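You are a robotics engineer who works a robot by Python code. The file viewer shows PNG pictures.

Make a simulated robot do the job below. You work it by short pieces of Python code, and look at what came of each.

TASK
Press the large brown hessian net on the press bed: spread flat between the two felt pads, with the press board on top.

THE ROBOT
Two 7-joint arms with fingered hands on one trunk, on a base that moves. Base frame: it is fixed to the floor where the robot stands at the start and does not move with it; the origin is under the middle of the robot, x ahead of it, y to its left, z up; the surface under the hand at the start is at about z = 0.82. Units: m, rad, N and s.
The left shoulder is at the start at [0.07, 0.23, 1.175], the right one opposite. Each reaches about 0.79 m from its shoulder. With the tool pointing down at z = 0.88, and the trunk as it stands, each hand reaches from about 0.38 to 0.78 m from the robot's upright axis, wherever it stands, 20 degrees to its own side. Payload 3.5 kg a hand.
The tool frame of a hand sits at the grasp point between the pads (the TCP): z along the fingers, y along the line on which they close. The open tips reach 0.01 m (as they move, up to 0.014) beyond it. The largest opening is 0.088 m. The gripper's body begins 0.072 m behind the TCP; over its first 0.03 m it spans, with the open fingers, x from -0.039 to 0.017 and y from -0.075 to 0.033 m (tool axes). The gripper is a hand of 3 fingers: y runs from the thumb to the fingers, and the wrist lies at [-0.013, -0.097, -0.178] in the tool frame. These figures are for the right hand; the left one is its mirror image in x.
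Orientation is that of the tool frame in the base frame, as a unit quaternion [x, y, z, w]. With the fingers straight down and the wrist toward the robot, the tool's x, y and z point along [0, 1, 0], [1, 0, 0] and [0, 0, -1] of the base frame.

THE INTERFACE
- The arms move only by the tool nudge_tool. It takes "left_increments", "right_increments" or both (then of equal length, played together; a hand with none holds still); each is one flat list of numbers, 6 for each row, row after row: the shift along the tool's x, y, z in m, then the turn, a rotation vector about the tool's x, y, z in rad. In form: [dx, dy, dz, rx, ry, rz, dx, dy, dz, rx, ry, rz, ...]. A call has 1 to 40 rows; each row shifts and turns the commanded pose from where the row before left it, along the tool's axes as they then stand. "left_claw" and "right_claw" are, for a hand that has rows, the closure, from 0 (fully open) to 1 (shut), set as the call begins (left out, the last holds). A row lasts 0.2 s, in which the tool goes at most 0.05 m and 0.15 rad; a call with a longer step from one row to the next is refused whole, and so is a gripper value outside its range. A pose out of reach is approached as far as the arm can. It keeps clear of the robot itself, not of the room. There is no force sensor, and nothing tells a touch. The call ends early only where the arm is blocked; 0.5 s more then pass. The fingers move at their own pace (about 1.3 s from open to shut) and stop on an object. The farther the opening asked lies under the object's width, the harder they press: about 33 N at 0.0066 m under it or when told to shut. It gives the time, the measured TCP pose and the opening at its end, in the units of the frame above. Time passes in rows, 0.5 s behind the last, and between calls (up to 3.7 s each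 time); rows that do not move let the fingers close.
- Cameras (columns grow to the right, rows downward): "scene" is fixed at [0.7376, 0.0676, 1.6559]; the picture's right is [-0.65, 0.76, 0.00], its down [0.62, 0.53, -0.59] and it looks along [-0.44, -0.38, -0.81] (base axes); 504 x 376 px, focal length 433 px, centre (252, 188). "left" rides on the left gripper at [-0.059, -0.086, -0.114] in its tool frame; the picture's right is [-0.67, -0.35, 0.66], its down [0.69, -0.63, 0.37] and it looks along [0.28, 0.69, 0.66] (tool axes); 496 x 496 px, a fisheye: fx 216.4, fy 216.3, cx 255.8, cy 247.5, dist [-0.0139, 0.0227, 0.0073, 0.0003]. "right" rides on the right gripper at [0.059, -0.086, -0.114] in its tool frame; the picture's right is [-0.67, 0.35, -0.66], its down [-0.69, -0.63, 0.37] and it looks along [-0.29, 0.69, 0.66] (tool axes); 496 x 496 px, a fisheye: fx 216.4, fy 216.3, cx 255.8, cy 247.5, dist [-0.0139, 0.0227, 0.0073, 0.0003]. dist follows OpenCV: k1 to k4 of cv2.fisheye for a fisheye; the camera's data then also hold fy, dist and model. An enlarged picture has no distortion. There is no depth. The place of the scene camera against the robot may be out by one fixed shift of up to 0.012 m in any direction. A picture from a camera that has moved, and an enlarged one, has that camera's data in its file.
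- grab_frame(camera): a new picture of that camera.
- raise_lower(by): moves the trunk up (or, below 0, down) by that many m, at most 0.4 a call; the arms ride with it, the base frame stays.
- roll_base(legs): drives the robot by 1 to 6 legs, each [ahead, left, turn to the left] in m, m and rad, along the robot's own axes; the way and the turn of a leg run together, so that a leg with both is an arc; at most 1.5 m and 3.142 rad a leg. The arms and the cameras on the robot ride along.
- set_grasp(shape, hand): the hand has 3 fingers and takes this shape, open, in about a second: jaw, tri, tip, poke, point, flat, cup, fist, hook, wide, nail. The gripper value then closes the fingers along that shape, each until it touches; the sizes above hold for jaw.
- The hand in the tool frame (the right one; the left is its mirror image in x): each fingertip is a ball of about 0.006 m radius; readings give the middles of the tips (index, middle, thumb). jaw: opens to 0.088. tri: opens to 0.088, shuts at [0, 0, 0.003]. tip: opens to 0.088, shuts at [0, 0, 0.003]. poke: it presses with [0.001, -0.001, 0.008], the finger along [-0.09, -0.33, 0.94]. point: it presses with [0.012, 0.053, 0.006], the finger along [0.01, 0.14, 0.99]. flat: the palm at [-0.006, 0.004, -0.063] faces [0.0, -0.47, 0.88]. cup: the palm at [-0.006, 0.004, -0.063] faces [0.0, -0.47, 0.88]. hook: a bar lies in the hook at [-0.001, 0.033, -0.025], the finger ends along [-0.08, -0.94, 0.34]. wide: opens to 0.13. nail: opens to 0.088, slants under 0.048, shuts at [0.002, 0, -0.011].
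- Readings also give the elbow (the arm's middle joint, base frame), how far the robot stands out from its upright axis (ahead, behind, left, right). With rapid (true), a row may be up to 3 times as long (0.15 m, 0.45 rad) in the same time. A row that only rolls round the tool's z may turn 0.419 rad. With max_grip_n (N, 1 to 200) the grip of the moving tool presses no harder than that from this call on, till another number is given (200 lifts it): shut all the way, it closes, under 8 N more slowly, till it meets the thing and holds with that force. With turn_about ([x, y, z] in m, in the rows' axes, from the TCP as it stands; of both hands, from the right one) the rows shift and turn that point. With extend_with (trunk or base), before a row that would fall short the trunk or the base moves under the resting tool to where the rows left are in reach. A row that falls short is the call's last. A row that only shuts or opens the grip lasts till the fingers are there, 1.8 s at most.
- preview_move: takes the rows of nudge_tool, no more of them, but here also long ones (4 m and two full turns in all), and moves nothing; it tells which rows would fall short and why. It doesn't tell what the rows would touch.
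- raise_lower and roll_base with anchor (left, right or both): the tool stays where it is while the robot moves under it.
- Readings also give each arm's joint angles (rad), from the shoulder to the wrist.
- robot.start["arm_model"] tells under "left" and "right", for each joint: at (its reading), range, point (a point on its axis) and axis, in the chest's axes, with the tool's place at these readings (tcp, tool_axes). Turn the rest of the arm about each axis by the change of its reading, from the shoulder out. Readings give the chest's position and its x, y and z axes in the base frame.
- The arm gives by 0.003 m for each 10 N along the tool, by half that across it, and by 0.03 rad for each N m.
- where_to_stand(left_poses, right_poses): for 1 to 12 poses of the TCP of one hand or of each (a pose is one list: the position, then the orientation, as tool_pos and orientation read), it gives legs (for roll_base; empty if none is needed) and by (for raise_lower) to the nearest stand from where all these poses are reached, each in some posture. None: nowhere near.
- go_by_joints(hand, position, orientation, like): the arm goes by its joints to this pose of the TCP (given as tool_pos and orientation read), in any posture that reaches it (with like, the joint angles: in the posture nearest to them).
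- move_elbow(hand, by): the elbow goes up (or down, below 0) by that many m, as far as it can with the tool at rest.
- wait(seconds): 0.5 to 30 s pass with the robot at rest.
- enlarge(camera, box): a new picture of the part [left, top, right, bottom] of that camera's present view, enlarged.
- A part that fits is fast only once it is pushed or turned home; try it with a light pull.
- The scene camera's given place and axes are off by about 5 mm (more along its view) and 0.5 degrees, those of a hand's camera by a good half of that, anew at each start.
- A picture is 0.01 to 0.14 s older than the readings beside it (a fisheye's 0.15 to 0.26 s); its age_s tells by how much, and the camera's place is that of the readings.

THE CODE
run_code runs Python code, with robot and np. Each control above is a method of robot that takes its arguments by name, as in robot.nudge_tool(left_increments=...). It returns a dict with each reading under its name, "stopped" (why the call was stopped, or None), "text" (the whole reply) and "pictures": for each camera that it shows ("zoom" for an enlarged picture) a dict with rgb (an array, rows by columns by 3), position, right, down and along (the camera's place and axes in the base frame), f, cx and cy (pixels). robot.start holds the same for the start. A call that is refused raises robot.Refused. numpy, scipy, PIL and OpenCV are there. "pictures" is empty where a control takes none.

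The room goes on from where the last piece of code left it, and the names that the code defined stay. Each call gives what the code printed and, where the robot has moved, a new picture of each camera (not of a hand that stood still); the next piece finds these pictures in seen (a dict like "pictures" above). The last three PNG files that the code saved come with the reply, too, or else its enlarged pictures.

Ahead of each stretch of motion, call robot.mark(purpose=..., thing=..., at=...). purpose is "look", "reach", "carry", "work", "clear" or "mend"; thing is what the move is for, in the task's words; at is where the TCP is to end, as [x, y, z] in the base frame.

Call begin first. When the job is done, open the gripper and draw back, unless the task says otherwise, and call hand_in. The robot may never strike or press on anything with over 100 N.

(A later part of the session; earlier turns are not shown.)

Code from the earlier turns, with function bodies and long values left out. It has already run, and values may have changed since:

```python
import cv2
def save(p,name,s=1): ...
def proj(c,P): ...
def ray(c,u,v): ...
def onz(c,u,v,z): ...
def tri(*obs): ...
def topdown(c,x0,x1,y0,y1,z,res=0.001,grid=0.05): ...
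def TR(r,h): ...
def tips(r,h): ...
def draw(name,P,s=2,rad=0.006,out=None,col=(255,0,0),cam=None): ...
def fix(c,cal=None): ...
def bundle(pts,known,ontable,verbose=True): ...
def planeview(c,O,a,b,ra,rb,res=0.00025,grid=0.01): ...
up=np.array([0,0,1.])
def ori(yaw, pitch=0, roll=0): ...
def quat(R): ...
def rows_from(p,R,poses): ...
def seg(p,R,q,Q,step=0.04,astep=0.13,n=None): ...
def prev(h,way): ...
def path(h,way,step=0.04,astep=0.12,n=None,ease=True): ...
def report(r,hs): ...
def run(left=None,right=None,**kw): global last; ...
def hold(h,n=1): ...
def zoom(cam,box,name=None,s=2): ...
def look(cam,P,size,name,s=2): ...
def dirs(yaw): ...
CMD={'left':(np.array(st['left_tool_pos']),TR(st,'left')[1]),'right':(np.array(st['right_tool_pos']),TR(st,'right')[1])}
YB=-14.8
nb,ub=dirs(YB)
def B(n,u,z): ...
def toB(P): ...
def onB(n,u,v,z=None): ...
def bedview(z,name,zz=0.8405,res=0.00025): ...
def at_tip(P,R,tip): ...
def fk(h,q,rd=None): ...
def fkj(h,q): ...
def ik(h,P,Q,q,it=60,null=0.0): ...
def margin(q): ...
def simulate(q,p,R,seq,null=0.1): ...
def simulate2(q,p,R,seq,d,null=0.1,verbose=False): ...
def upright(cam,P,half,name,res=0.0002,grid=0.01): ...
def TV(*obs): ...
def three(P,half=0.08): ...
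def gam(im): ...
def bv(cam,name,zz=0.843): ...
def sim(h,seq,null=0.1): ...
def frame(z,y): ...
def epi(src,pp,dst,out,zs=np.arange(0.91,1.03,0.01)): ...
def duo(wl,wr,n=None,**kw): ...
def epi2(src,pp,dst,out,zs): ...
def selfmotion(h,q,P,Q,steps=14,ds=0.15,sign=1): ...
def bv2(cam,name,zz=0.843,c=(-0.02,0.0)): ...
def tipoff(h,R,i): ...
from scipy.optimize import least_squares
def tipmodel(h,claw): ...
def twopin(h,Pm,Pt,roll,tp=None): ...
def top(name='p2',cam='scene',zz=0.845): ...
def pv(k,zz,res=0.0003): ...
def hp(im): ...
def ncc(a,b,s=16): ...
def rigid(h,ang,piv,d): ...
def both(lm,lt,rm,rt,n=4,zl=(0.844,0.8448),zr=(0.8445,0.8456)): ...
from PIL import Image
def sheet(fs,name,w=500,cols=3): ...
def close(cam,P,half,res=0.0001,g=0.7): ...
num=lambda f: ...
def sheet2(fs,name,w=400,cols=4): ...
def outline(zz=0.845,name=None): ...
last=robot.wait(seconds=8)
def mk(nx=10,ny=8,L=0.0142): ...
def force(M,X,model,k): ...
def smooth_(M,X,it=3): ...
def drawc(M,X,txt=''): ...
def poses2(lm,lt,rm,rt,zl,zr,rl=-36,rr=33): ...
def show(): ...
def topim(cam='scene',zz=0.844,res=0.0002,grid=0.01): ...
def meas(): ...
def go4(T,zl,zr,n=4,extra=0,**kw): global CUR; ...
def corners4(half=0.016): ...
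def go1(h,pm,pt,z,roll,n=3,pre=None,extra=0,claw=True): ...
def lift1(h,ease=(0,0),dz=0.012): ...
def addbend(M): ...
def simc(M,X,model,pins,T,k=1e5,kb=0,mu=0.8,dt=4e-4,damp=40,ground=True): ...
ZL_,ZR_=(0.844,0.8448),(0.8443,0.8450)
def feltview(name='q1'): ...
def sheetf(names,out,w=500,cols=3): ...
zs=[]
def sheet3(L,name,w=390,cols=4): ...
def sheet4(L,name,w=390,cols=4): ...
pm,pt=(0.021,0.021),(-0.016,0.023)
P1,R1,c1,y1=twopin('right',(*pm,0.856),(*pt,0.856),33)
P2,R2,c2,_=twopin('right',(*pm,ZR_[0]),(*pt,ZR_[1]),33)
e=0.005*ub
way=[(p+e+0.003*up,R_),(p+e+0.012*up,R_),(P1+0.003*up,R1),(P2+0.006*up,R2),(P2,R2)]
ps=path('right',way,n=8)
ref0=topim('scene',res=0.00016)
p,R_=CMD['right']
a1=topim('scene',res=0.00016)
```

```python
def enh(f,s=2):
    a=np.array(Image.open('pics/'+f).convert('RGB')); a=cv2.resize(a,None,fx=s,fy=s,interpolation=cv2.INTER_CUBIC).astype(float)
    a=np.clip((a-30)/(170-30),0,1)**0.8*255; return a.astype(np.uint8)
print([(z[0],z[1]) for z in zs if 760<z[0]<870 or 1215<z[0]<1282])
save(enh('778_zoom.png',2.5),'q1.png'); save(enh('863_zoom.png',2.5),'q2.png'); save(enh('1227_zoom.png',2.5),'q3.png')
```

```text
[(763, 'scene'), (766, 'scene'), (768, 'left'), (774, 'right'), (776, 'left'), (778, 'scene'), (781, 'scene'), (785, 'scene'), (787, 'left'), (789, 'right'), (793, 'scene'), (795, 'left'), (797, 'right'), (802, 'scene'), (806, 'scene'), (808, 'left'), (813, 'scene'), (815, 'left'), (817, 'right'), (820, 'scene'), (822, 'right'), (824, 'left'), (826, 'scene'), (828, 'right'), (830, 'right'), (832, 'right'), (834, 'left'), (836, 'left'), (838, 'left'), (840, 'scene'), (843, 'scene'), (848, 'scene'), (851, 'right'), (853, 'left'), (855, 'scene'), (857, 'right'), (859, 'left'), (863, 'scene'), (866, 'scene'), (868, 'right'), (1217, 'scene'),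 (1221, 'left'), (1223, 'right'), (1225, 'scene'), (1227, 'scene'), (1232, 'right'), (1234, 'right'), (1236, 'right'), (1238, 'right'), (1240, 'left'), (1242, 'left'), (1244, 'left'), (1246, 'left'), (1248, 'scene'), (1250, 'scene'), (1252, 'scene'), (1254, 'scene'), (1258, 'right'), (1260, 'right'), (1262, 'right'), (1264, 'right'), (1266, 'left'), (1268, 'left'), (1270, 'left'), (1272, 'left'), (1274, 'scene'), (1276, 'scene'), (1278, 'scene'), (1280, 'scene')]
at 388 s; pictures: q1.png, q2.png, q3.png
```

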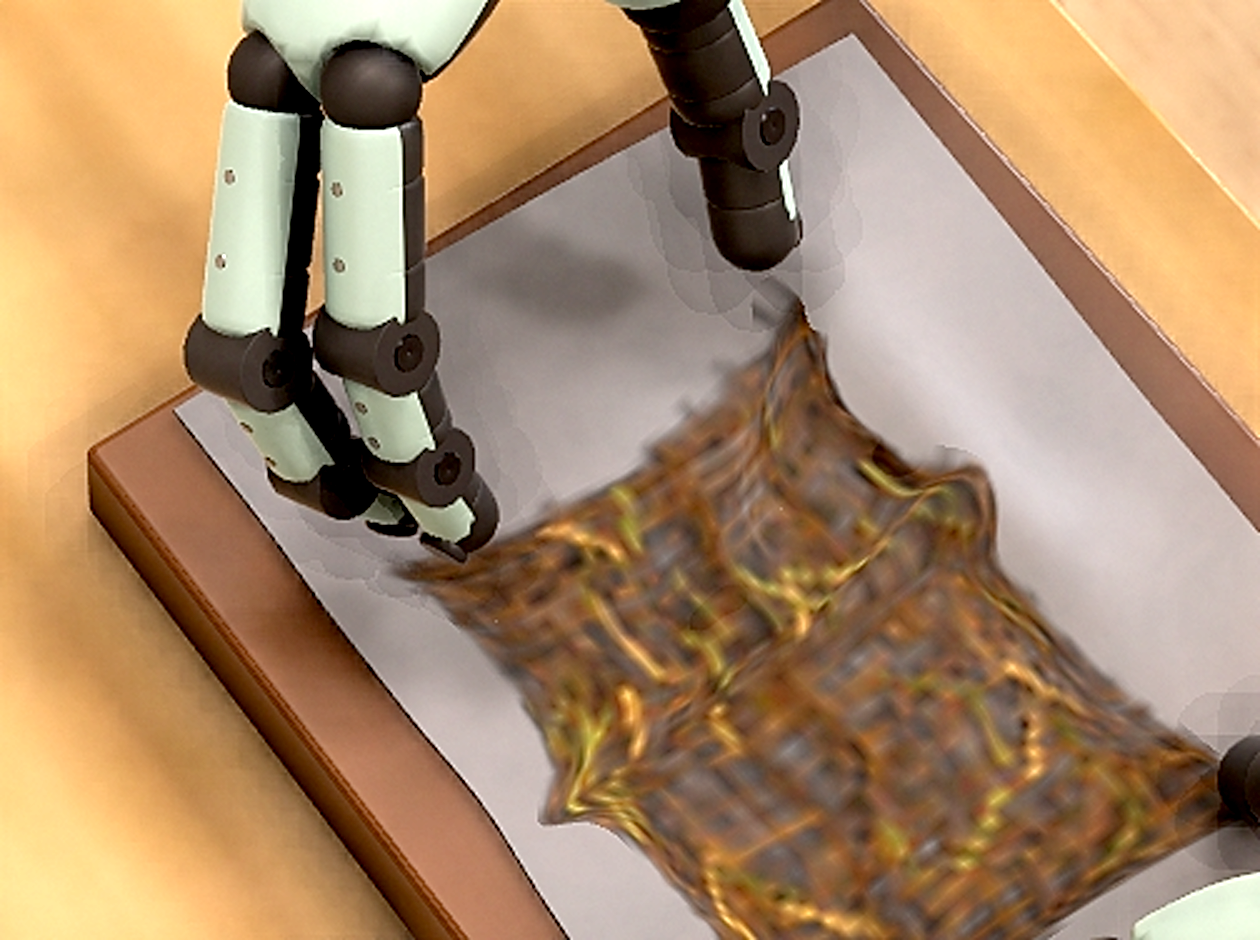

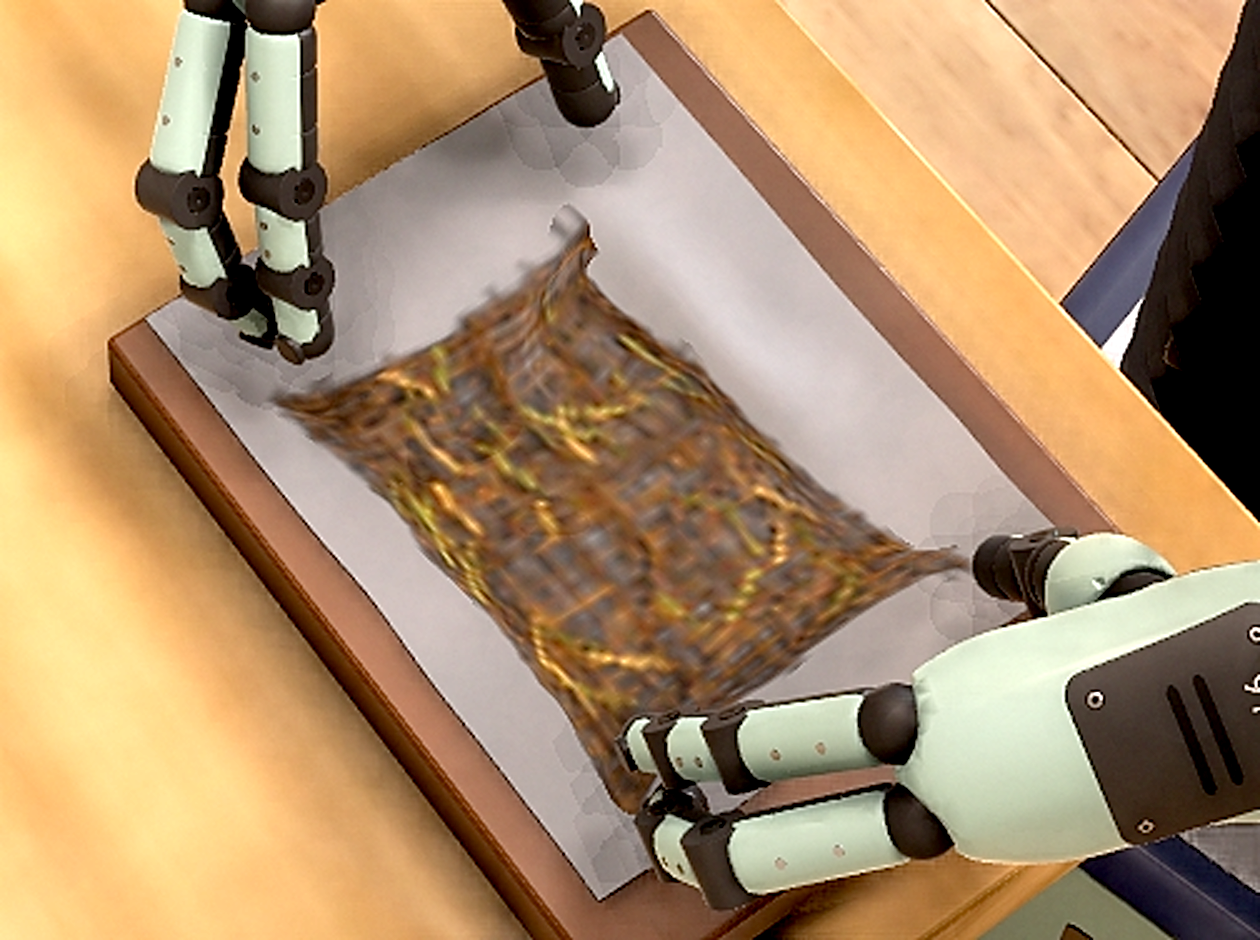

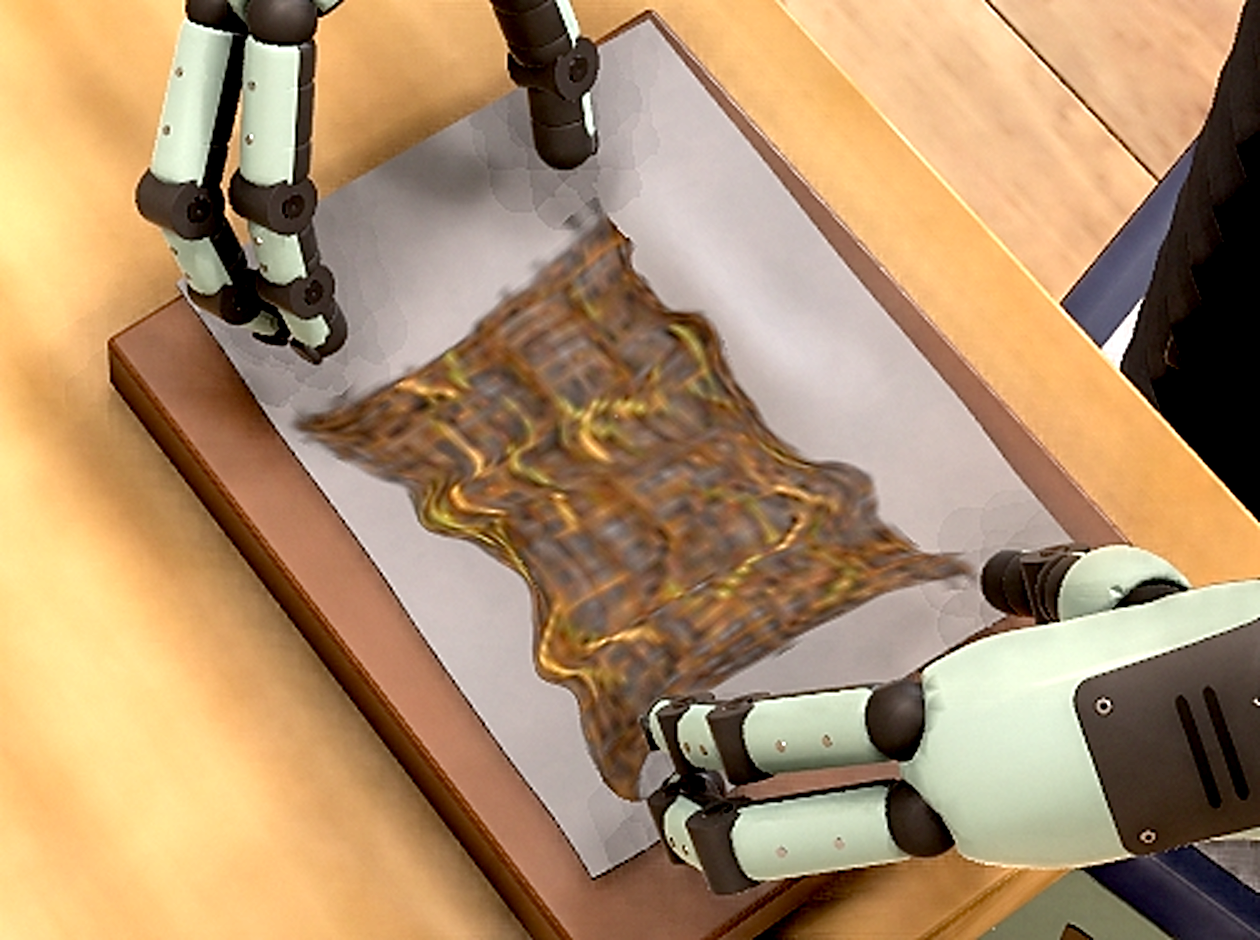

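```python
p,R_=CMD['right']; e=0.005*ub
pm,pt=(0.017,-0.0435),(-0.019,-0.0425)
P1,R1,c1,y1=twopin('right',(*pm,0.855),(*pt,0.855),33); print(c1,y1)
robot.mark(purpose='mend',thing='large brown hessian net',at=[float(v) for v in P1])
pre=[(p+0.5*e+0.001*up,R_),(p+e+0.003*up,R_),(p+e+0.008*up,R_)]
save_cmd=CMD['right']; CMD['right']=pre[-1]
ps=path('right',[(p+e+0.014*up-0.008*ub,R_),(P1+0.006*up+0.01*ub,R1),(P1,R1)],n=6); CMD['right']=save_cmd
ps=pre+ps
print(robot.preview_move(right_increments=rows_from(*CMD['right'],ps))['text'])
run(right=ps+[ps[-1]]); print(meas())
ref1=topim('scene',res=0.00016); save(ref1,'q2.png'); save(topim('left',res=0.00016),'q3.png'); save(topim('right',res=0.00016),'q1.png')
```

```text
0.763644637394159 (np.float64(10.873281834992957), np.float64(8.98194596828179))
every row is in reach
right fingertips at the last pose, as now bent (base frame): [[0.378, -0.168, 0.861], [0.379, -0.18, 0.854], [0.344, -0.17, 0.854]]
t 390.4 stopped None chest [-0.0953, 0.0003, 1.1471]
right pos [ 0.359  -0.1733  0.8582] err [-0.0002  0.0015 -0.0019] rot err [-0.0008 -0.0033  0.0003] w 0.0221
  tips tool [[0.0049, 0.0168, 0.0035], [-0.0102, 0.017, 0.0034], [-0.0008, -0.0174, 0.0037]] 
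  tips [[0.376, -0.1684, 0.8606], [0.3766, -0.1812, 0.8526], [0.3425, -0.1708, 0.8519]] 
  q [0.199, 0.654, -0.232, 2.159, 0.89, -1.15, 1.166] elbow [-0.0032, -0.4136, 0.9015]
{'lm': array([0.0423, 0.0565, 0.8473]), 'lt': array([-0.0359,  0.0581,  0.8485]), 'rm': array([ 0.0164, -0.0429,  0.8526]), 'rt': array([-0.0192, -0.0415,  0.8519])}
at 390 s; pictures: scene, right, q2.png, q3.png, q1.png
```

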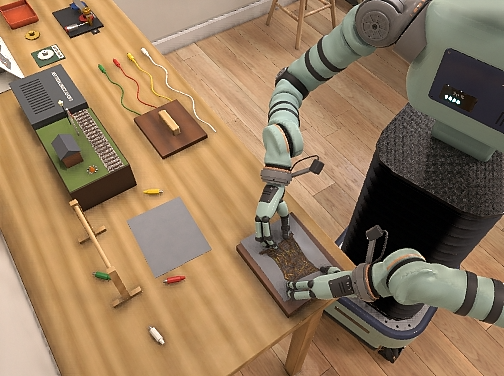

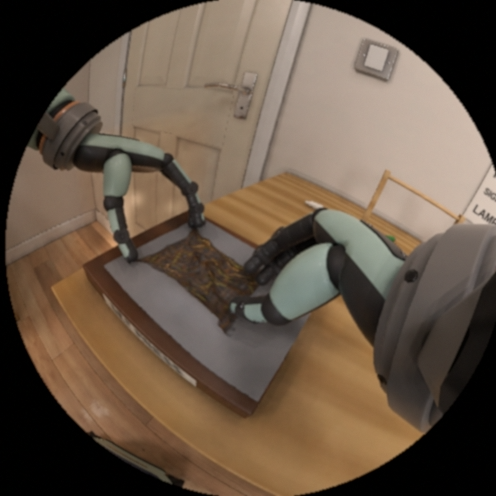

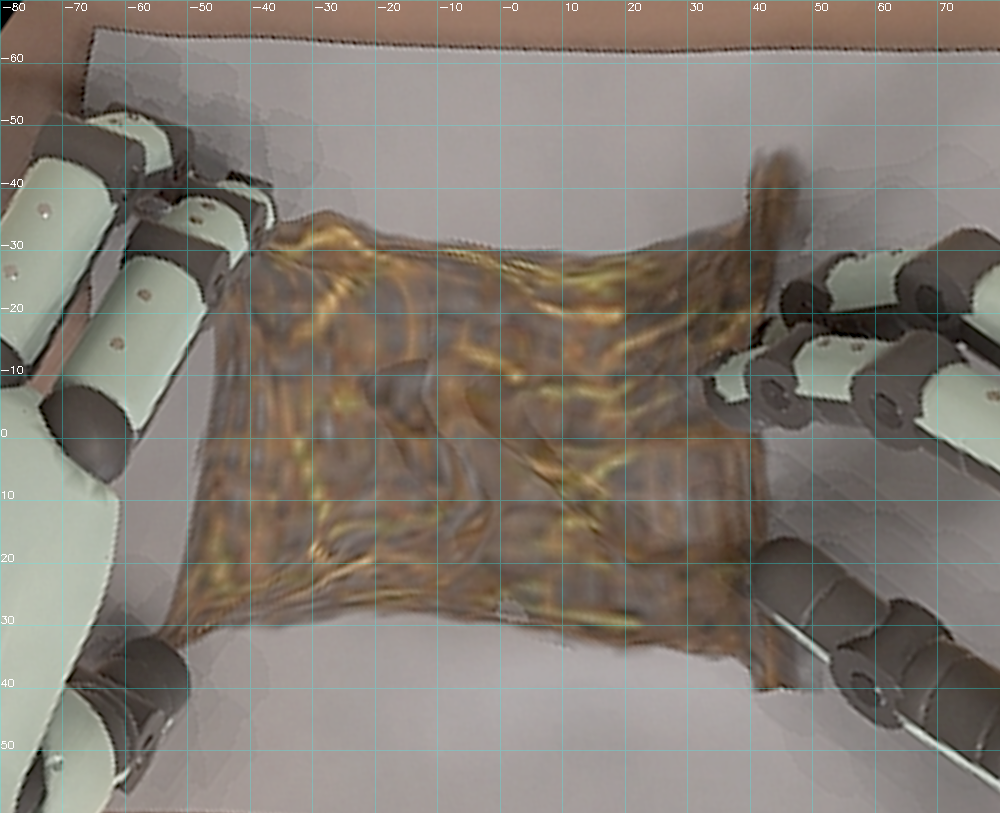

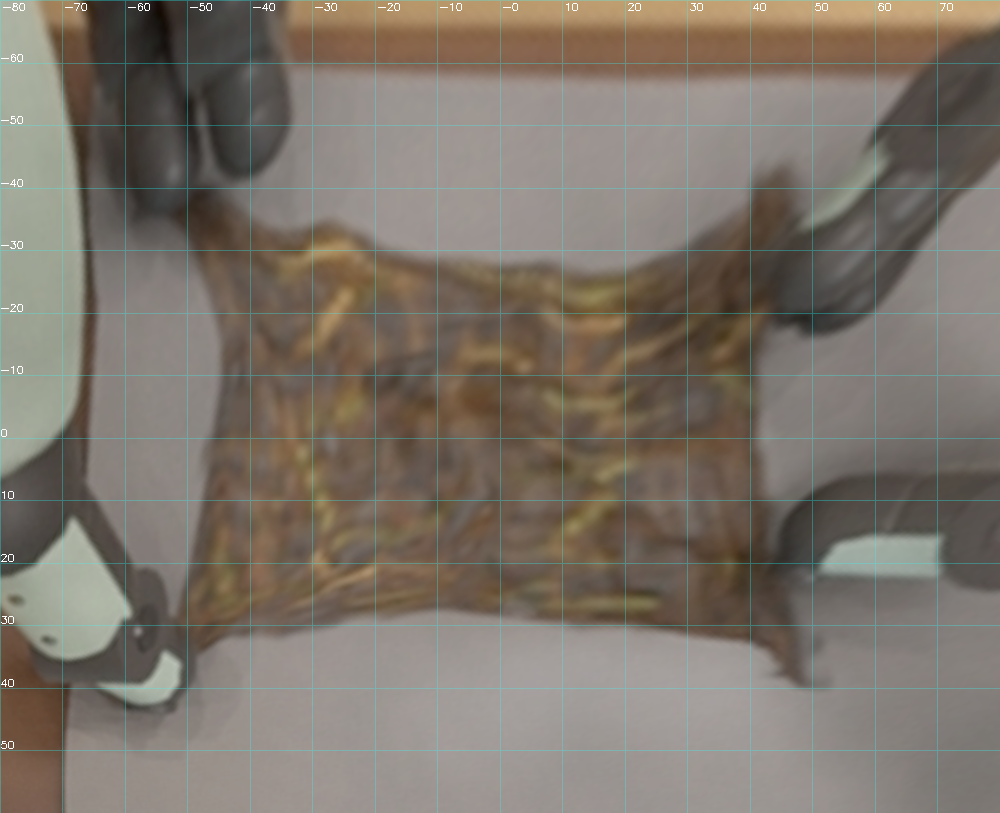

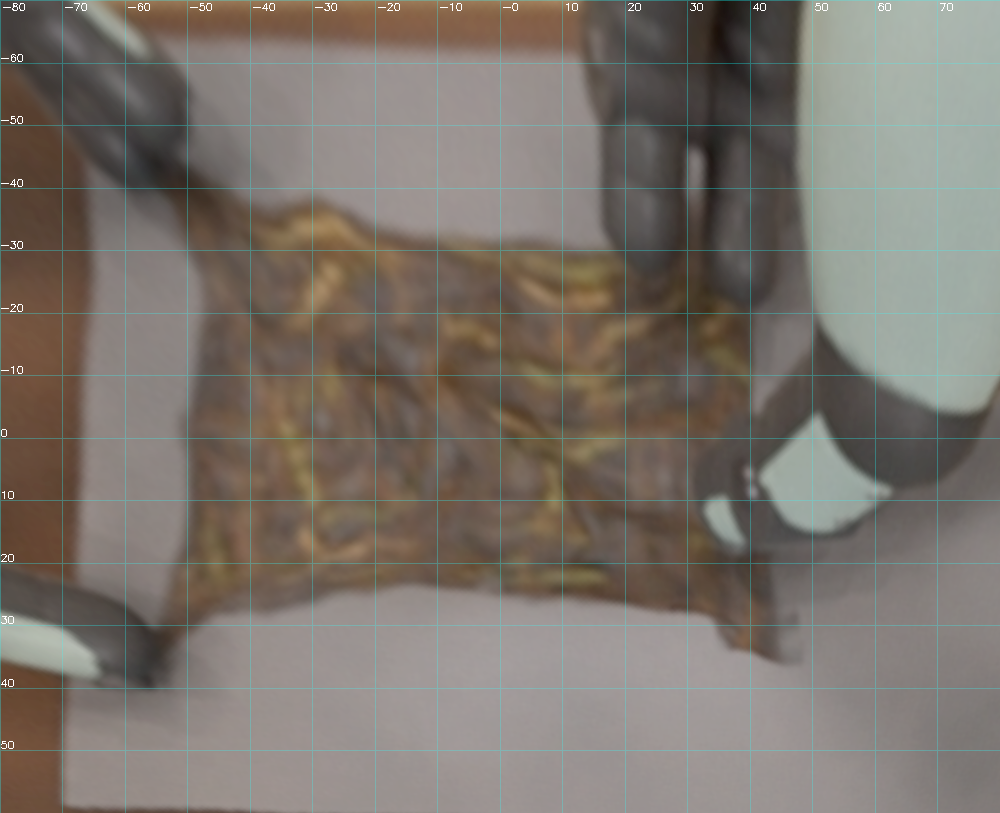

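```python
pm,pt=(0.017,-0.0425),(-0.019,-0.0425)
P2,R2,c2,_=twopin('right',(*pm,0.8455),(*pt,0.846),33)
robot.mark(purpose='work',thing='large brown hessian net',at=[float(v) for v in P2-0.013*ub])
ps=[(P2+0.005*up,R2),(P2+0.002*up,R2),(P2,R2),(P2,R2)]+[(P2-0.013*k/35*ub,R2) for k in range(1,36)]
run(right=ps); print(meas())
a2=topim('scene',res=0.00016); save(np.hstack([ref1[:,400:],a2[:,400:]]),'q2.png'); save(topim('left',res=0.00016),'q3.png'); save(a2,'q1.png')
```

```text
t 398.4 stopped None chest [-0.0968, 0.0004, 1.1476]
right pos [ 0.3574 -0.1827  0.8541] err [0.0014 0.0042 0.0032] rot err [ 0.0067 -0.0059 -0.0014] w 0.0232
  tips tool [[0.0049, 0.0168, 0.0035], [-0.0099, 0.017, 0.003], [-0.0001, -0.0186, 0.0022]] 
  tips [[0.3743, -0.1774, 0.8564], [0.3751, -0.1901, 0.8487], [0.3393, -0.1808, 0.8495]] 
  q [0.187, 0.698, -0.223, 2.131, 0.951, -1.094, 1.107] elbow [-0.007, -0.4265, 0.9089]
{'lm': array([0.0405, 0.0579, 0.8467]), 'lt': array([-0.0377,  0.0596,  0.8479]), 'rm': array([ 0.0172, -0.0518,  0.8487]), 'rt': array([-0.0198, -0.052 ,  0.8495])}
at 398 s; pictures: scene, right, q2.png, q3.png, q1.png
```

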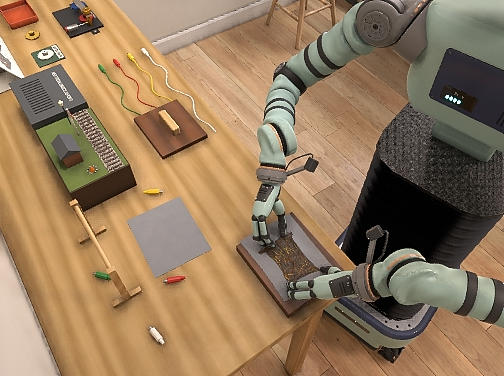

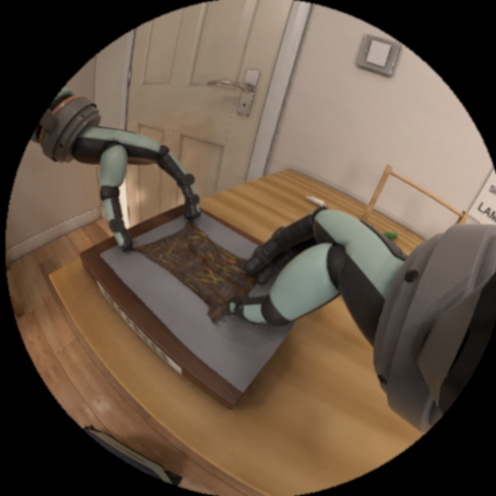

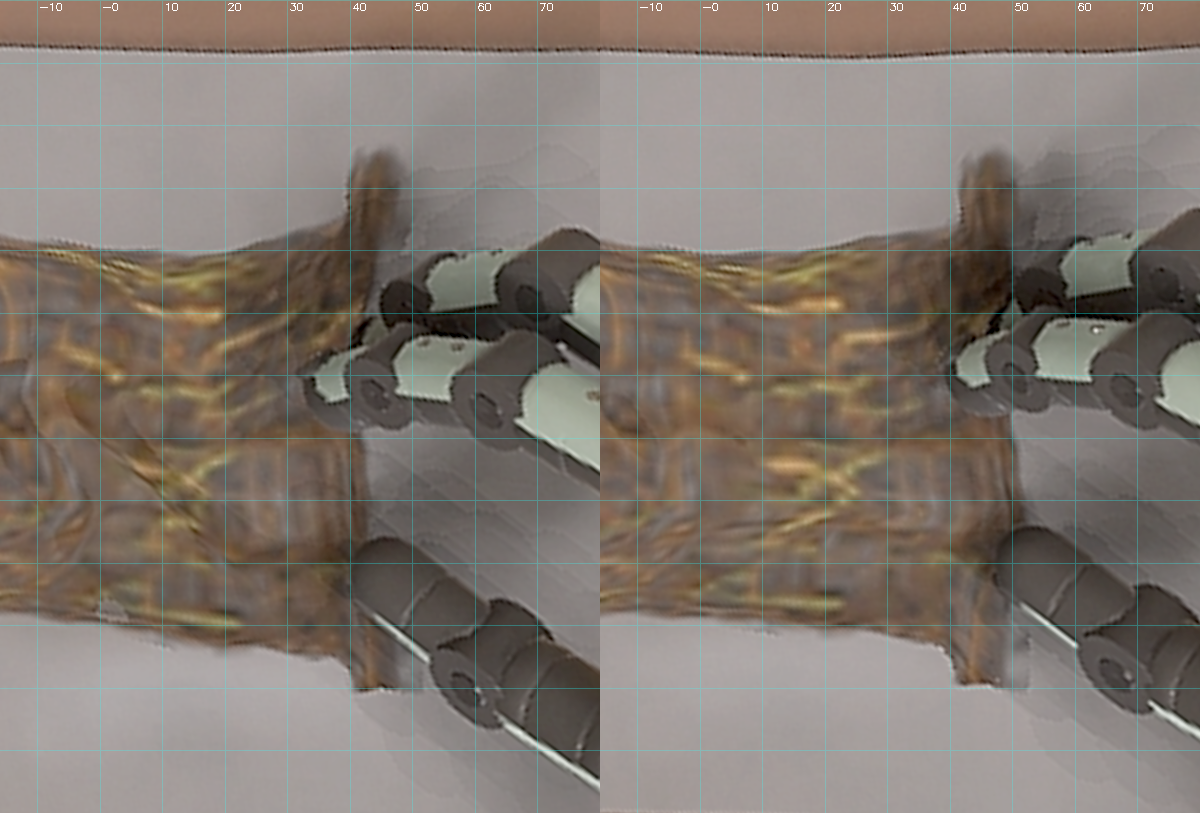

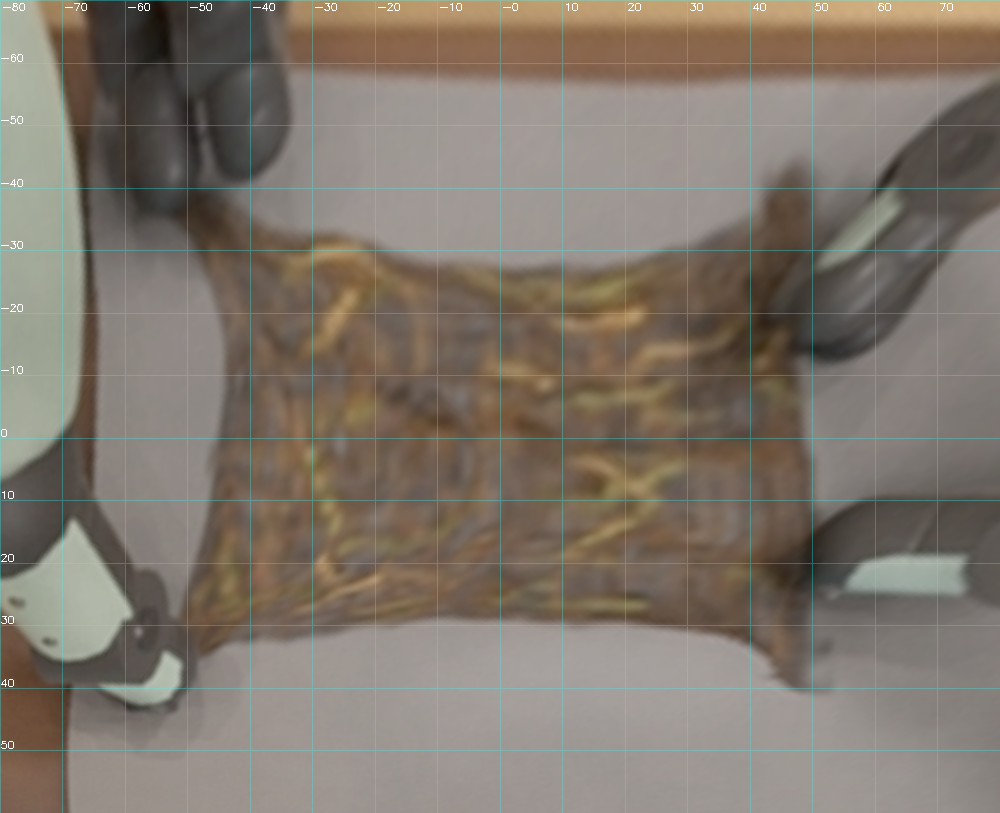

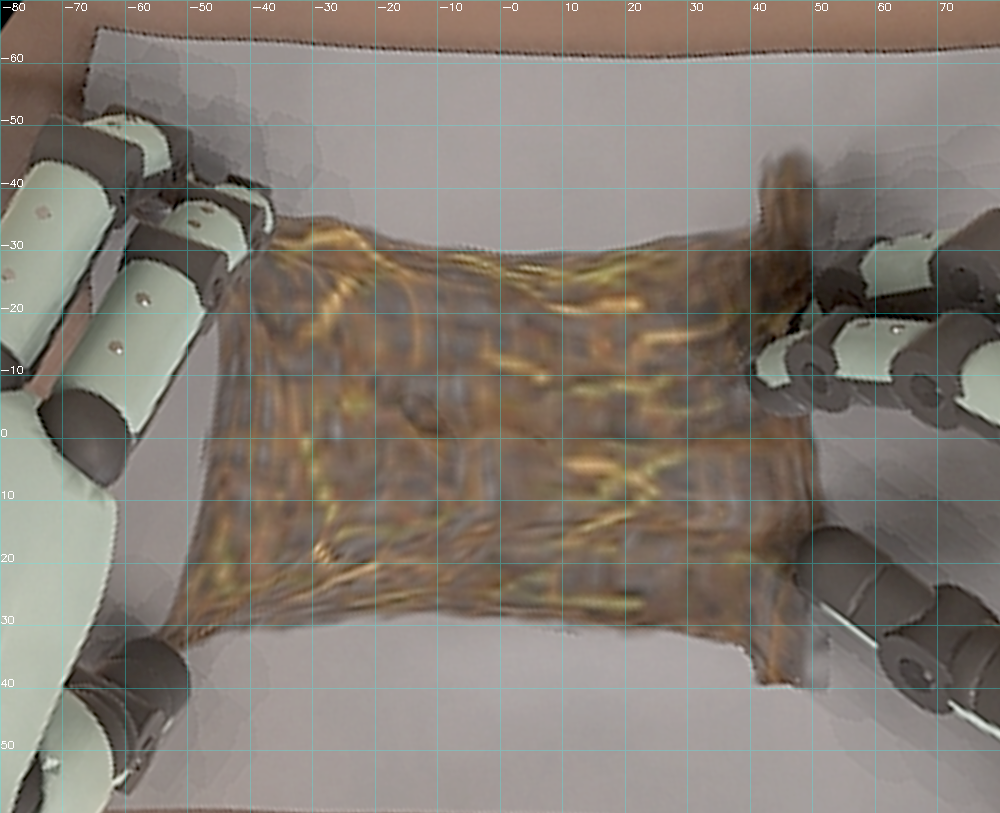

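```python
I=np.array(Image.open('n1.png').convert('RGB'))
src=np.float32([[300,748],[617,212],[728,388],[447,915]])  # bar-left, bar-right, hem-right, hem-left
S=1/0.00016
dst=np.float32([[0,0],[0.13,0],[0.13,0.047],[0,0.047]])*S+np.float32([60,60])
Hh=cv2.getPerspectiveTransform(src,dst); Wp=cv2.warpPerspective(I,Hh,(1000,430),flags=cv2.INTER_CUBIC)
Wp=(np.clip(Wp/170.,0,1)**0.7*255).astype(np.uint8)
b=np.array(Image.open('t1.png').convert('RGB')); print(b.shape)
cur=np.clip((a2.astype(float)-50)*1.6,0,255).astype(np.uint8)[130:720,:1000]
save(np.vstack([Wp,cur[::-1]]),'q1.png')
```

```text
(800, 950, 3)
at 398 s; pictures: q1.png
```

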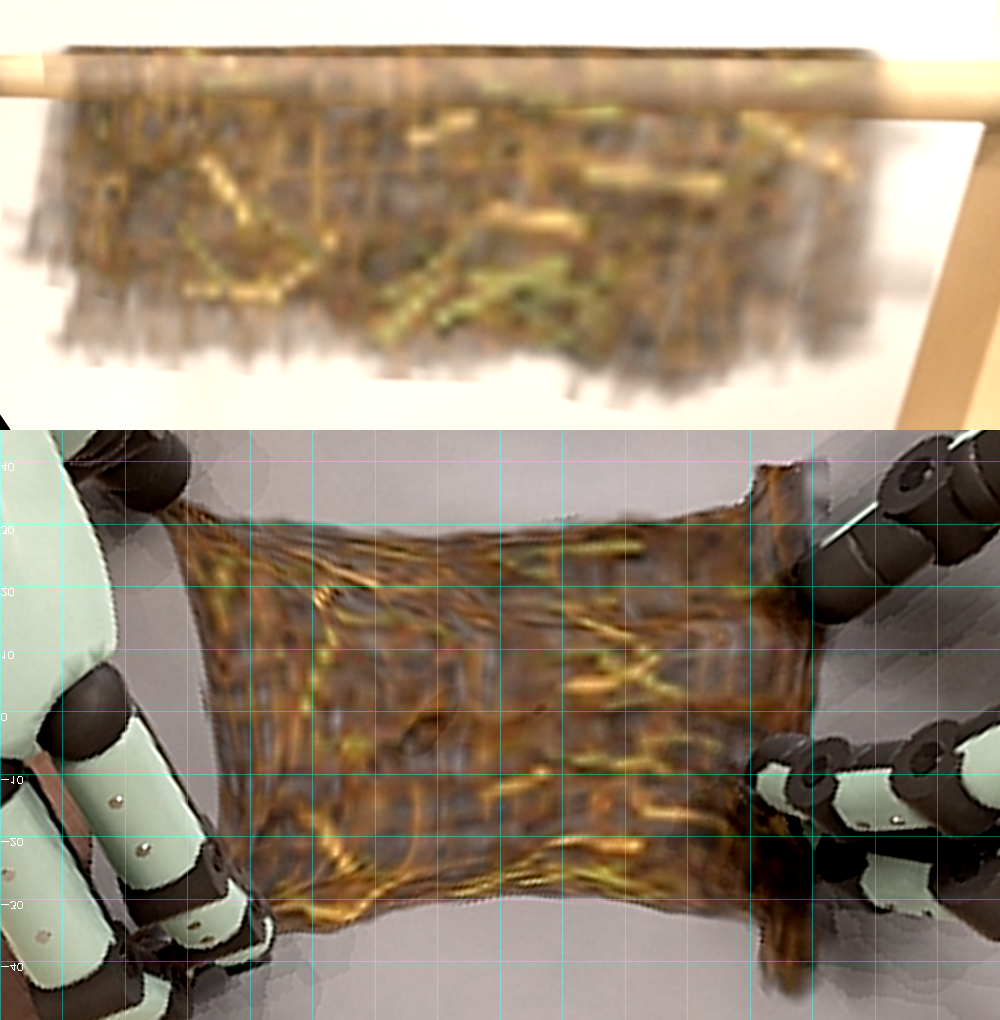

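View /workdir/runs/start0/bd.png

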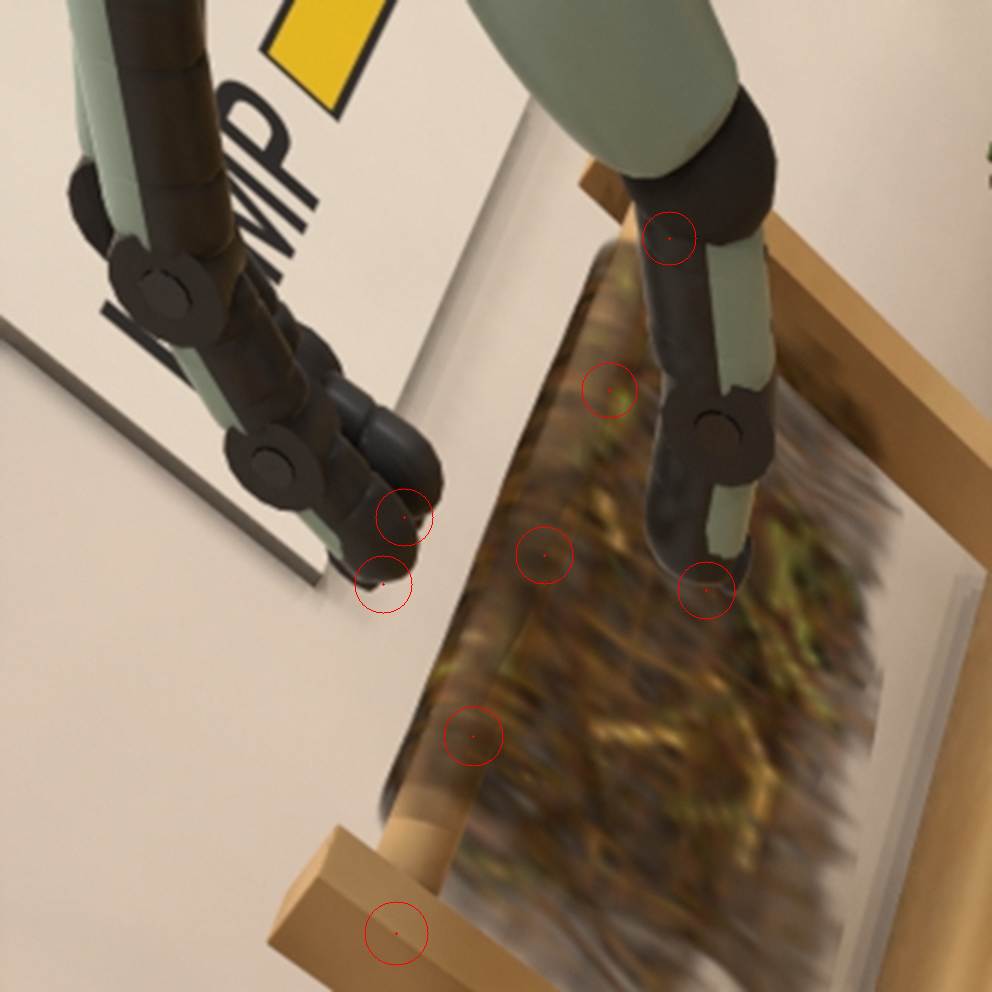

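```python
def zmatch(n_,u_,half=0.007,zs_=np.arange(0.839,0.851,0.0004),cams=('left','right')):
    P=B(n_,u_,0.844); Z=[fix(look(c,P,0.06,None)) for c in cams]; best=[]
    for zz in zs_:
        I=[planeview(z_,B(n_,u_,zz),-ub,-nb,(-half-0.003*(i==1),half+0.003*(i==1)),(-half-0.003*(i==1),half+0.003*(i==1)),res=0.0002,grid=0).astype(np.float32) for i,z_ in enumerate(Z)]
        I=[cv2.GaussianBlur(x,(0,0),1.5) for x in I]; I=[(x[...,0]+x[...,1]-1.2*x[...,2]) for x in I]
        r=cv2.matchTemplate(I[1],I[0],cv2.TM_CCOEFF_NORMED); c=r.shape[1]//2; col=r[:,c]; j=col.argmax()
        best.append((col[j],zz,(j-r.shape[0]//2)*0.2))
    return max(best)
pp=[(0.03,0.028),(0.021,0.028),(0.0,0.031),(-0.018,0.029),(0.026,0.0),(0.011,-0.002),(0.021,-0.015),(-0.007,-0.018),(-0.025,-0.014),(-0.023,0.018),(-0.022,0.044),(0.0,0.045),(0.0,0.01),(0.0,0.066),(0.015,0.065)]
for q in pp:
    s_,zz,dy=zmatch(*q); print(q,'ncc %.2f z %.4f dy %.1f'%(s_,zz,dy))
print([np.round(toB(seen[c]['position']),3) for c in seen])
```

```text
(0.03, 0.028) ncc 0.99 z 0.8454 dy -3.0
(0.021, 0.028) ncc 0.98 z 0.8454 dy -3.0
(0.0, 0.031) ncc 0.98 z 0.8454 dy -3.0
(-0.018, 0.029) ncc 0.97 z 0.8454 dy -2.8
(0.026, 0.0) ncc 0.99 z 0.8454 dy -2.8
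(0.011, -0.002) ncc 0.97 z 0.8462 dy -2.8
(0.021, -0.015) ncc 0.98 z 0.8454 dy -2.8
(-0.007, -0.018) ncc 0.92 z 0.8462 dy -2.8
(-0.025, -0.014) ncc 0.90 z 0.8458 dy -2.8
(-0.023, 0.018) ncc 0.97 z 0.8450 dy -3.0
(-0.022, 0.044) ncc 0.94 z 0.8454 dy -2.8
(0.0, 0.045) ncc 0.99 z 0.8458 dy -3.0
(0.0, 0.01) ncc 0.78 z 0.8470 dy -2.8
(0.0, 0.066) ncc 0.73 z 0.8450 dy -3.0
(0.015, 0.065) ncc 0.70 z 0.8450 dy 1.6
[array([0.302, 0.29 , 1.656]), array([-0.099, -0.083,  0.967]), array([-0.09 ,  0.089,  0.971])]
at 398 s; pictures: 1606_zoom.png, 1608_zoom.png, 1610_zoom.png
```

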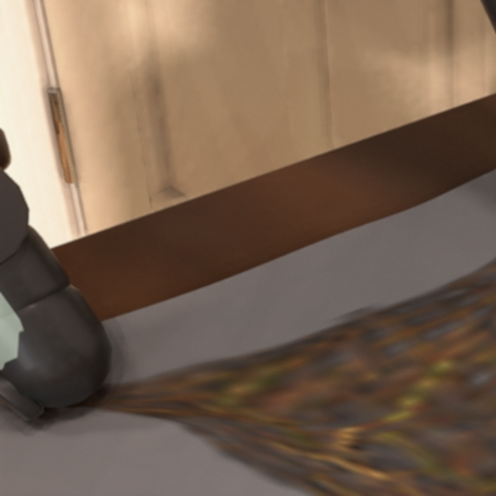

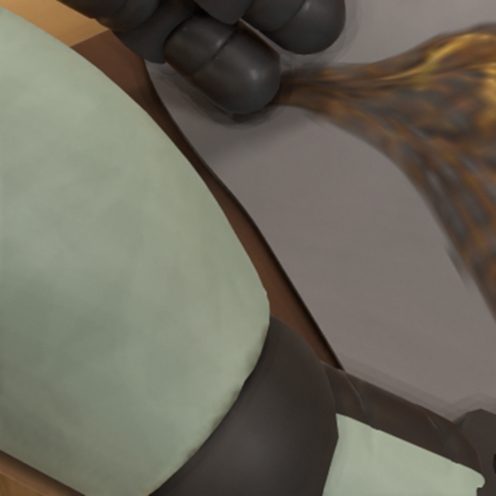

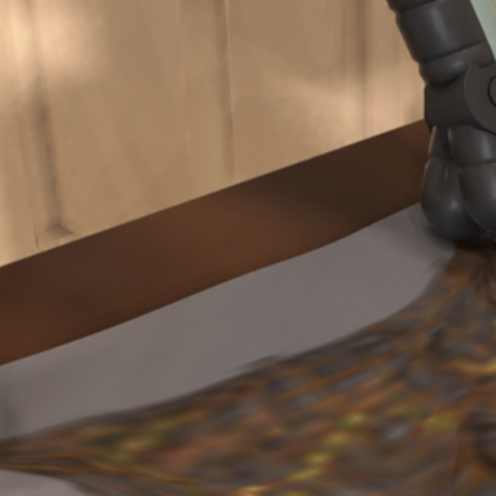

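```python
def tri3(h,Pf,Pt,roll,zf,zt):
    """mid of index+middle tips at Pf, thumb at Pt (bed n,u)"""
    A,Bq=B(*Pf,zf),B(*Pt,zt)
    def f(x):
        t=tipmodel(h,x[5]); R=ori(x[3],x[4],roll)
        return np.r_[x[:3]+R@(t[0]+t[1])/2-A,x[:3]+R@t[2]-Bq]*1000
    x=least_squares(f,np.r_[(A+Bq)/2,YB,0,0.8]).x
    return x[:3],ori(x[3],x[4],roll),x[5],(x[3]-YB,x[4])
def tipsB(h): return [toB(t) for t in tips(last,h)]
Pf,Pt=(0.0295,-0.012),(0.006,-0.013)
P1,R1,c1,y1=tri3('right',Pf,Pt,3,0.855,0.855); print(c1,y1,[toB(P1+R1@t) for t in tipmodel('right',c1)],toB(P1+R1@np.array([0.059,-0.086,-0.114])))
p,R_=CMD['right']; e=0.004*ub
pre=[(p+0.5*e+0.001*up,R_),(p+e+0.003*up,R_),(p+e+0.009*up,R_)]
CMD['right']=pre[-1]; ps=path('right',[(p+e+0.016*up+0.004*ub,R_),(P1+0.006*up,R1),(P1,R1)],n=7); CMD['right']=(p,R_)
print(robot.preview_move(right_increments=rows_from(*CMD['right'],pre+ps))['text'])
```

```text
0.8894777470350191 (np.float64(7.755061489888118), np.float64(0.03195254351385181)) [array([ 0.0279, -0.0047,  0.8556]), array([ 0.0311, -0.0193,  0.8544]), array([ 0.006, -0.013,  0.855])] [-0.0744  0.0291  0.9752]
every row is in reach
right fingertips at the last pose, as now bent (base frame): [[0.404, -0.147, 0.853], [0.403, -0.161, 0.853], [0.369, -0.147, 0.854]]
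at 398 s; pictures: scene
```

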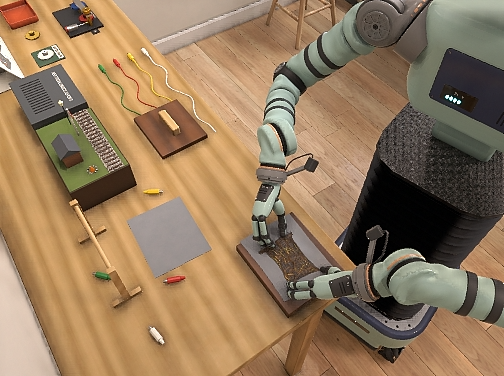

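```python
robot.mark(purpose='mend',thing='large brown hessian net',at=[float(v) for v in P1])
run(right=pre)
ps=path('right',[(CMD['right'][0]+0.007*up+0.004*ub,R_),(P1+0.006*up,R1),(P1,R1)],n=7)
run(right=ps+[ps[-1]],right_claw=float(c1),max_grip_n=1); print(tipsB('right'))
ref2=topim('scene',res=0.00016); save(ref2,'q2.png'); refL=topim('left',res=0.00016); save(refL,'q3.png'); upright('left',B(0.02,-0.012,0.846),0.035,'q1',res=0.0001)
```

```text
t 399.5 stopped None chest [-0.0956, -0.0001, 1.1467]
right pos [ 0.3578 -0.1821  0.8593] err [ 0.0008  0.0009 -0.0006] rot err [ 0.0007 -0.0022 -0.0037] w 0.0223
  tips tool [[0.0049, 0.0168, 0.0035], [-0.0099, 0.017, 0.003], [-0.0064, -0.0197, 0.0013]] 
  tips [[0.3747, -0.1768, 0.8615], [0.3754, -0.1896, 0.8539], [0.3388, -0.1859, 0.8519]] 
  q [0.199, 0.7, -0.223, 2.147, 0.956, -1.127, 1.134] elbow [-0.0021, -0.4261, 0.9094]
t 401.2 stopped None chest [-0.0951, 0.0004, 1.1468]
right pos [ 0.3862 -0.1492  0.8563] err [ 0.0001  0.0024 -0.0021] rot err [-0.0001 -0.0032 -0.0031] w 0.0104
  tips tool [[0.0053, 0.01, 0.003], [-0.009, 0.0112, 0.0036], [-0.0005, -0.0127, 0.0024]] 
  tips [[0.3968, -0.1451, 0.8536], [0.3962, -0.1593, 0.8523], [0.3736, -0.148, 0.8538]] 
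  q [0.606, 0.52, -0.497, 2.035, 0.925, -2.037, 1.602] elbow [0.117, -0.3568, 0.9167]
[array([ 0.0267, -0.0027,  0.8536]), array([ 0.0298, -0.0167,  0.8523]), array([ 0.0049, -0.0115,  0.8538])]
at 401 s; pictures: scene, right, q2.png, q3.png, q1.png
```

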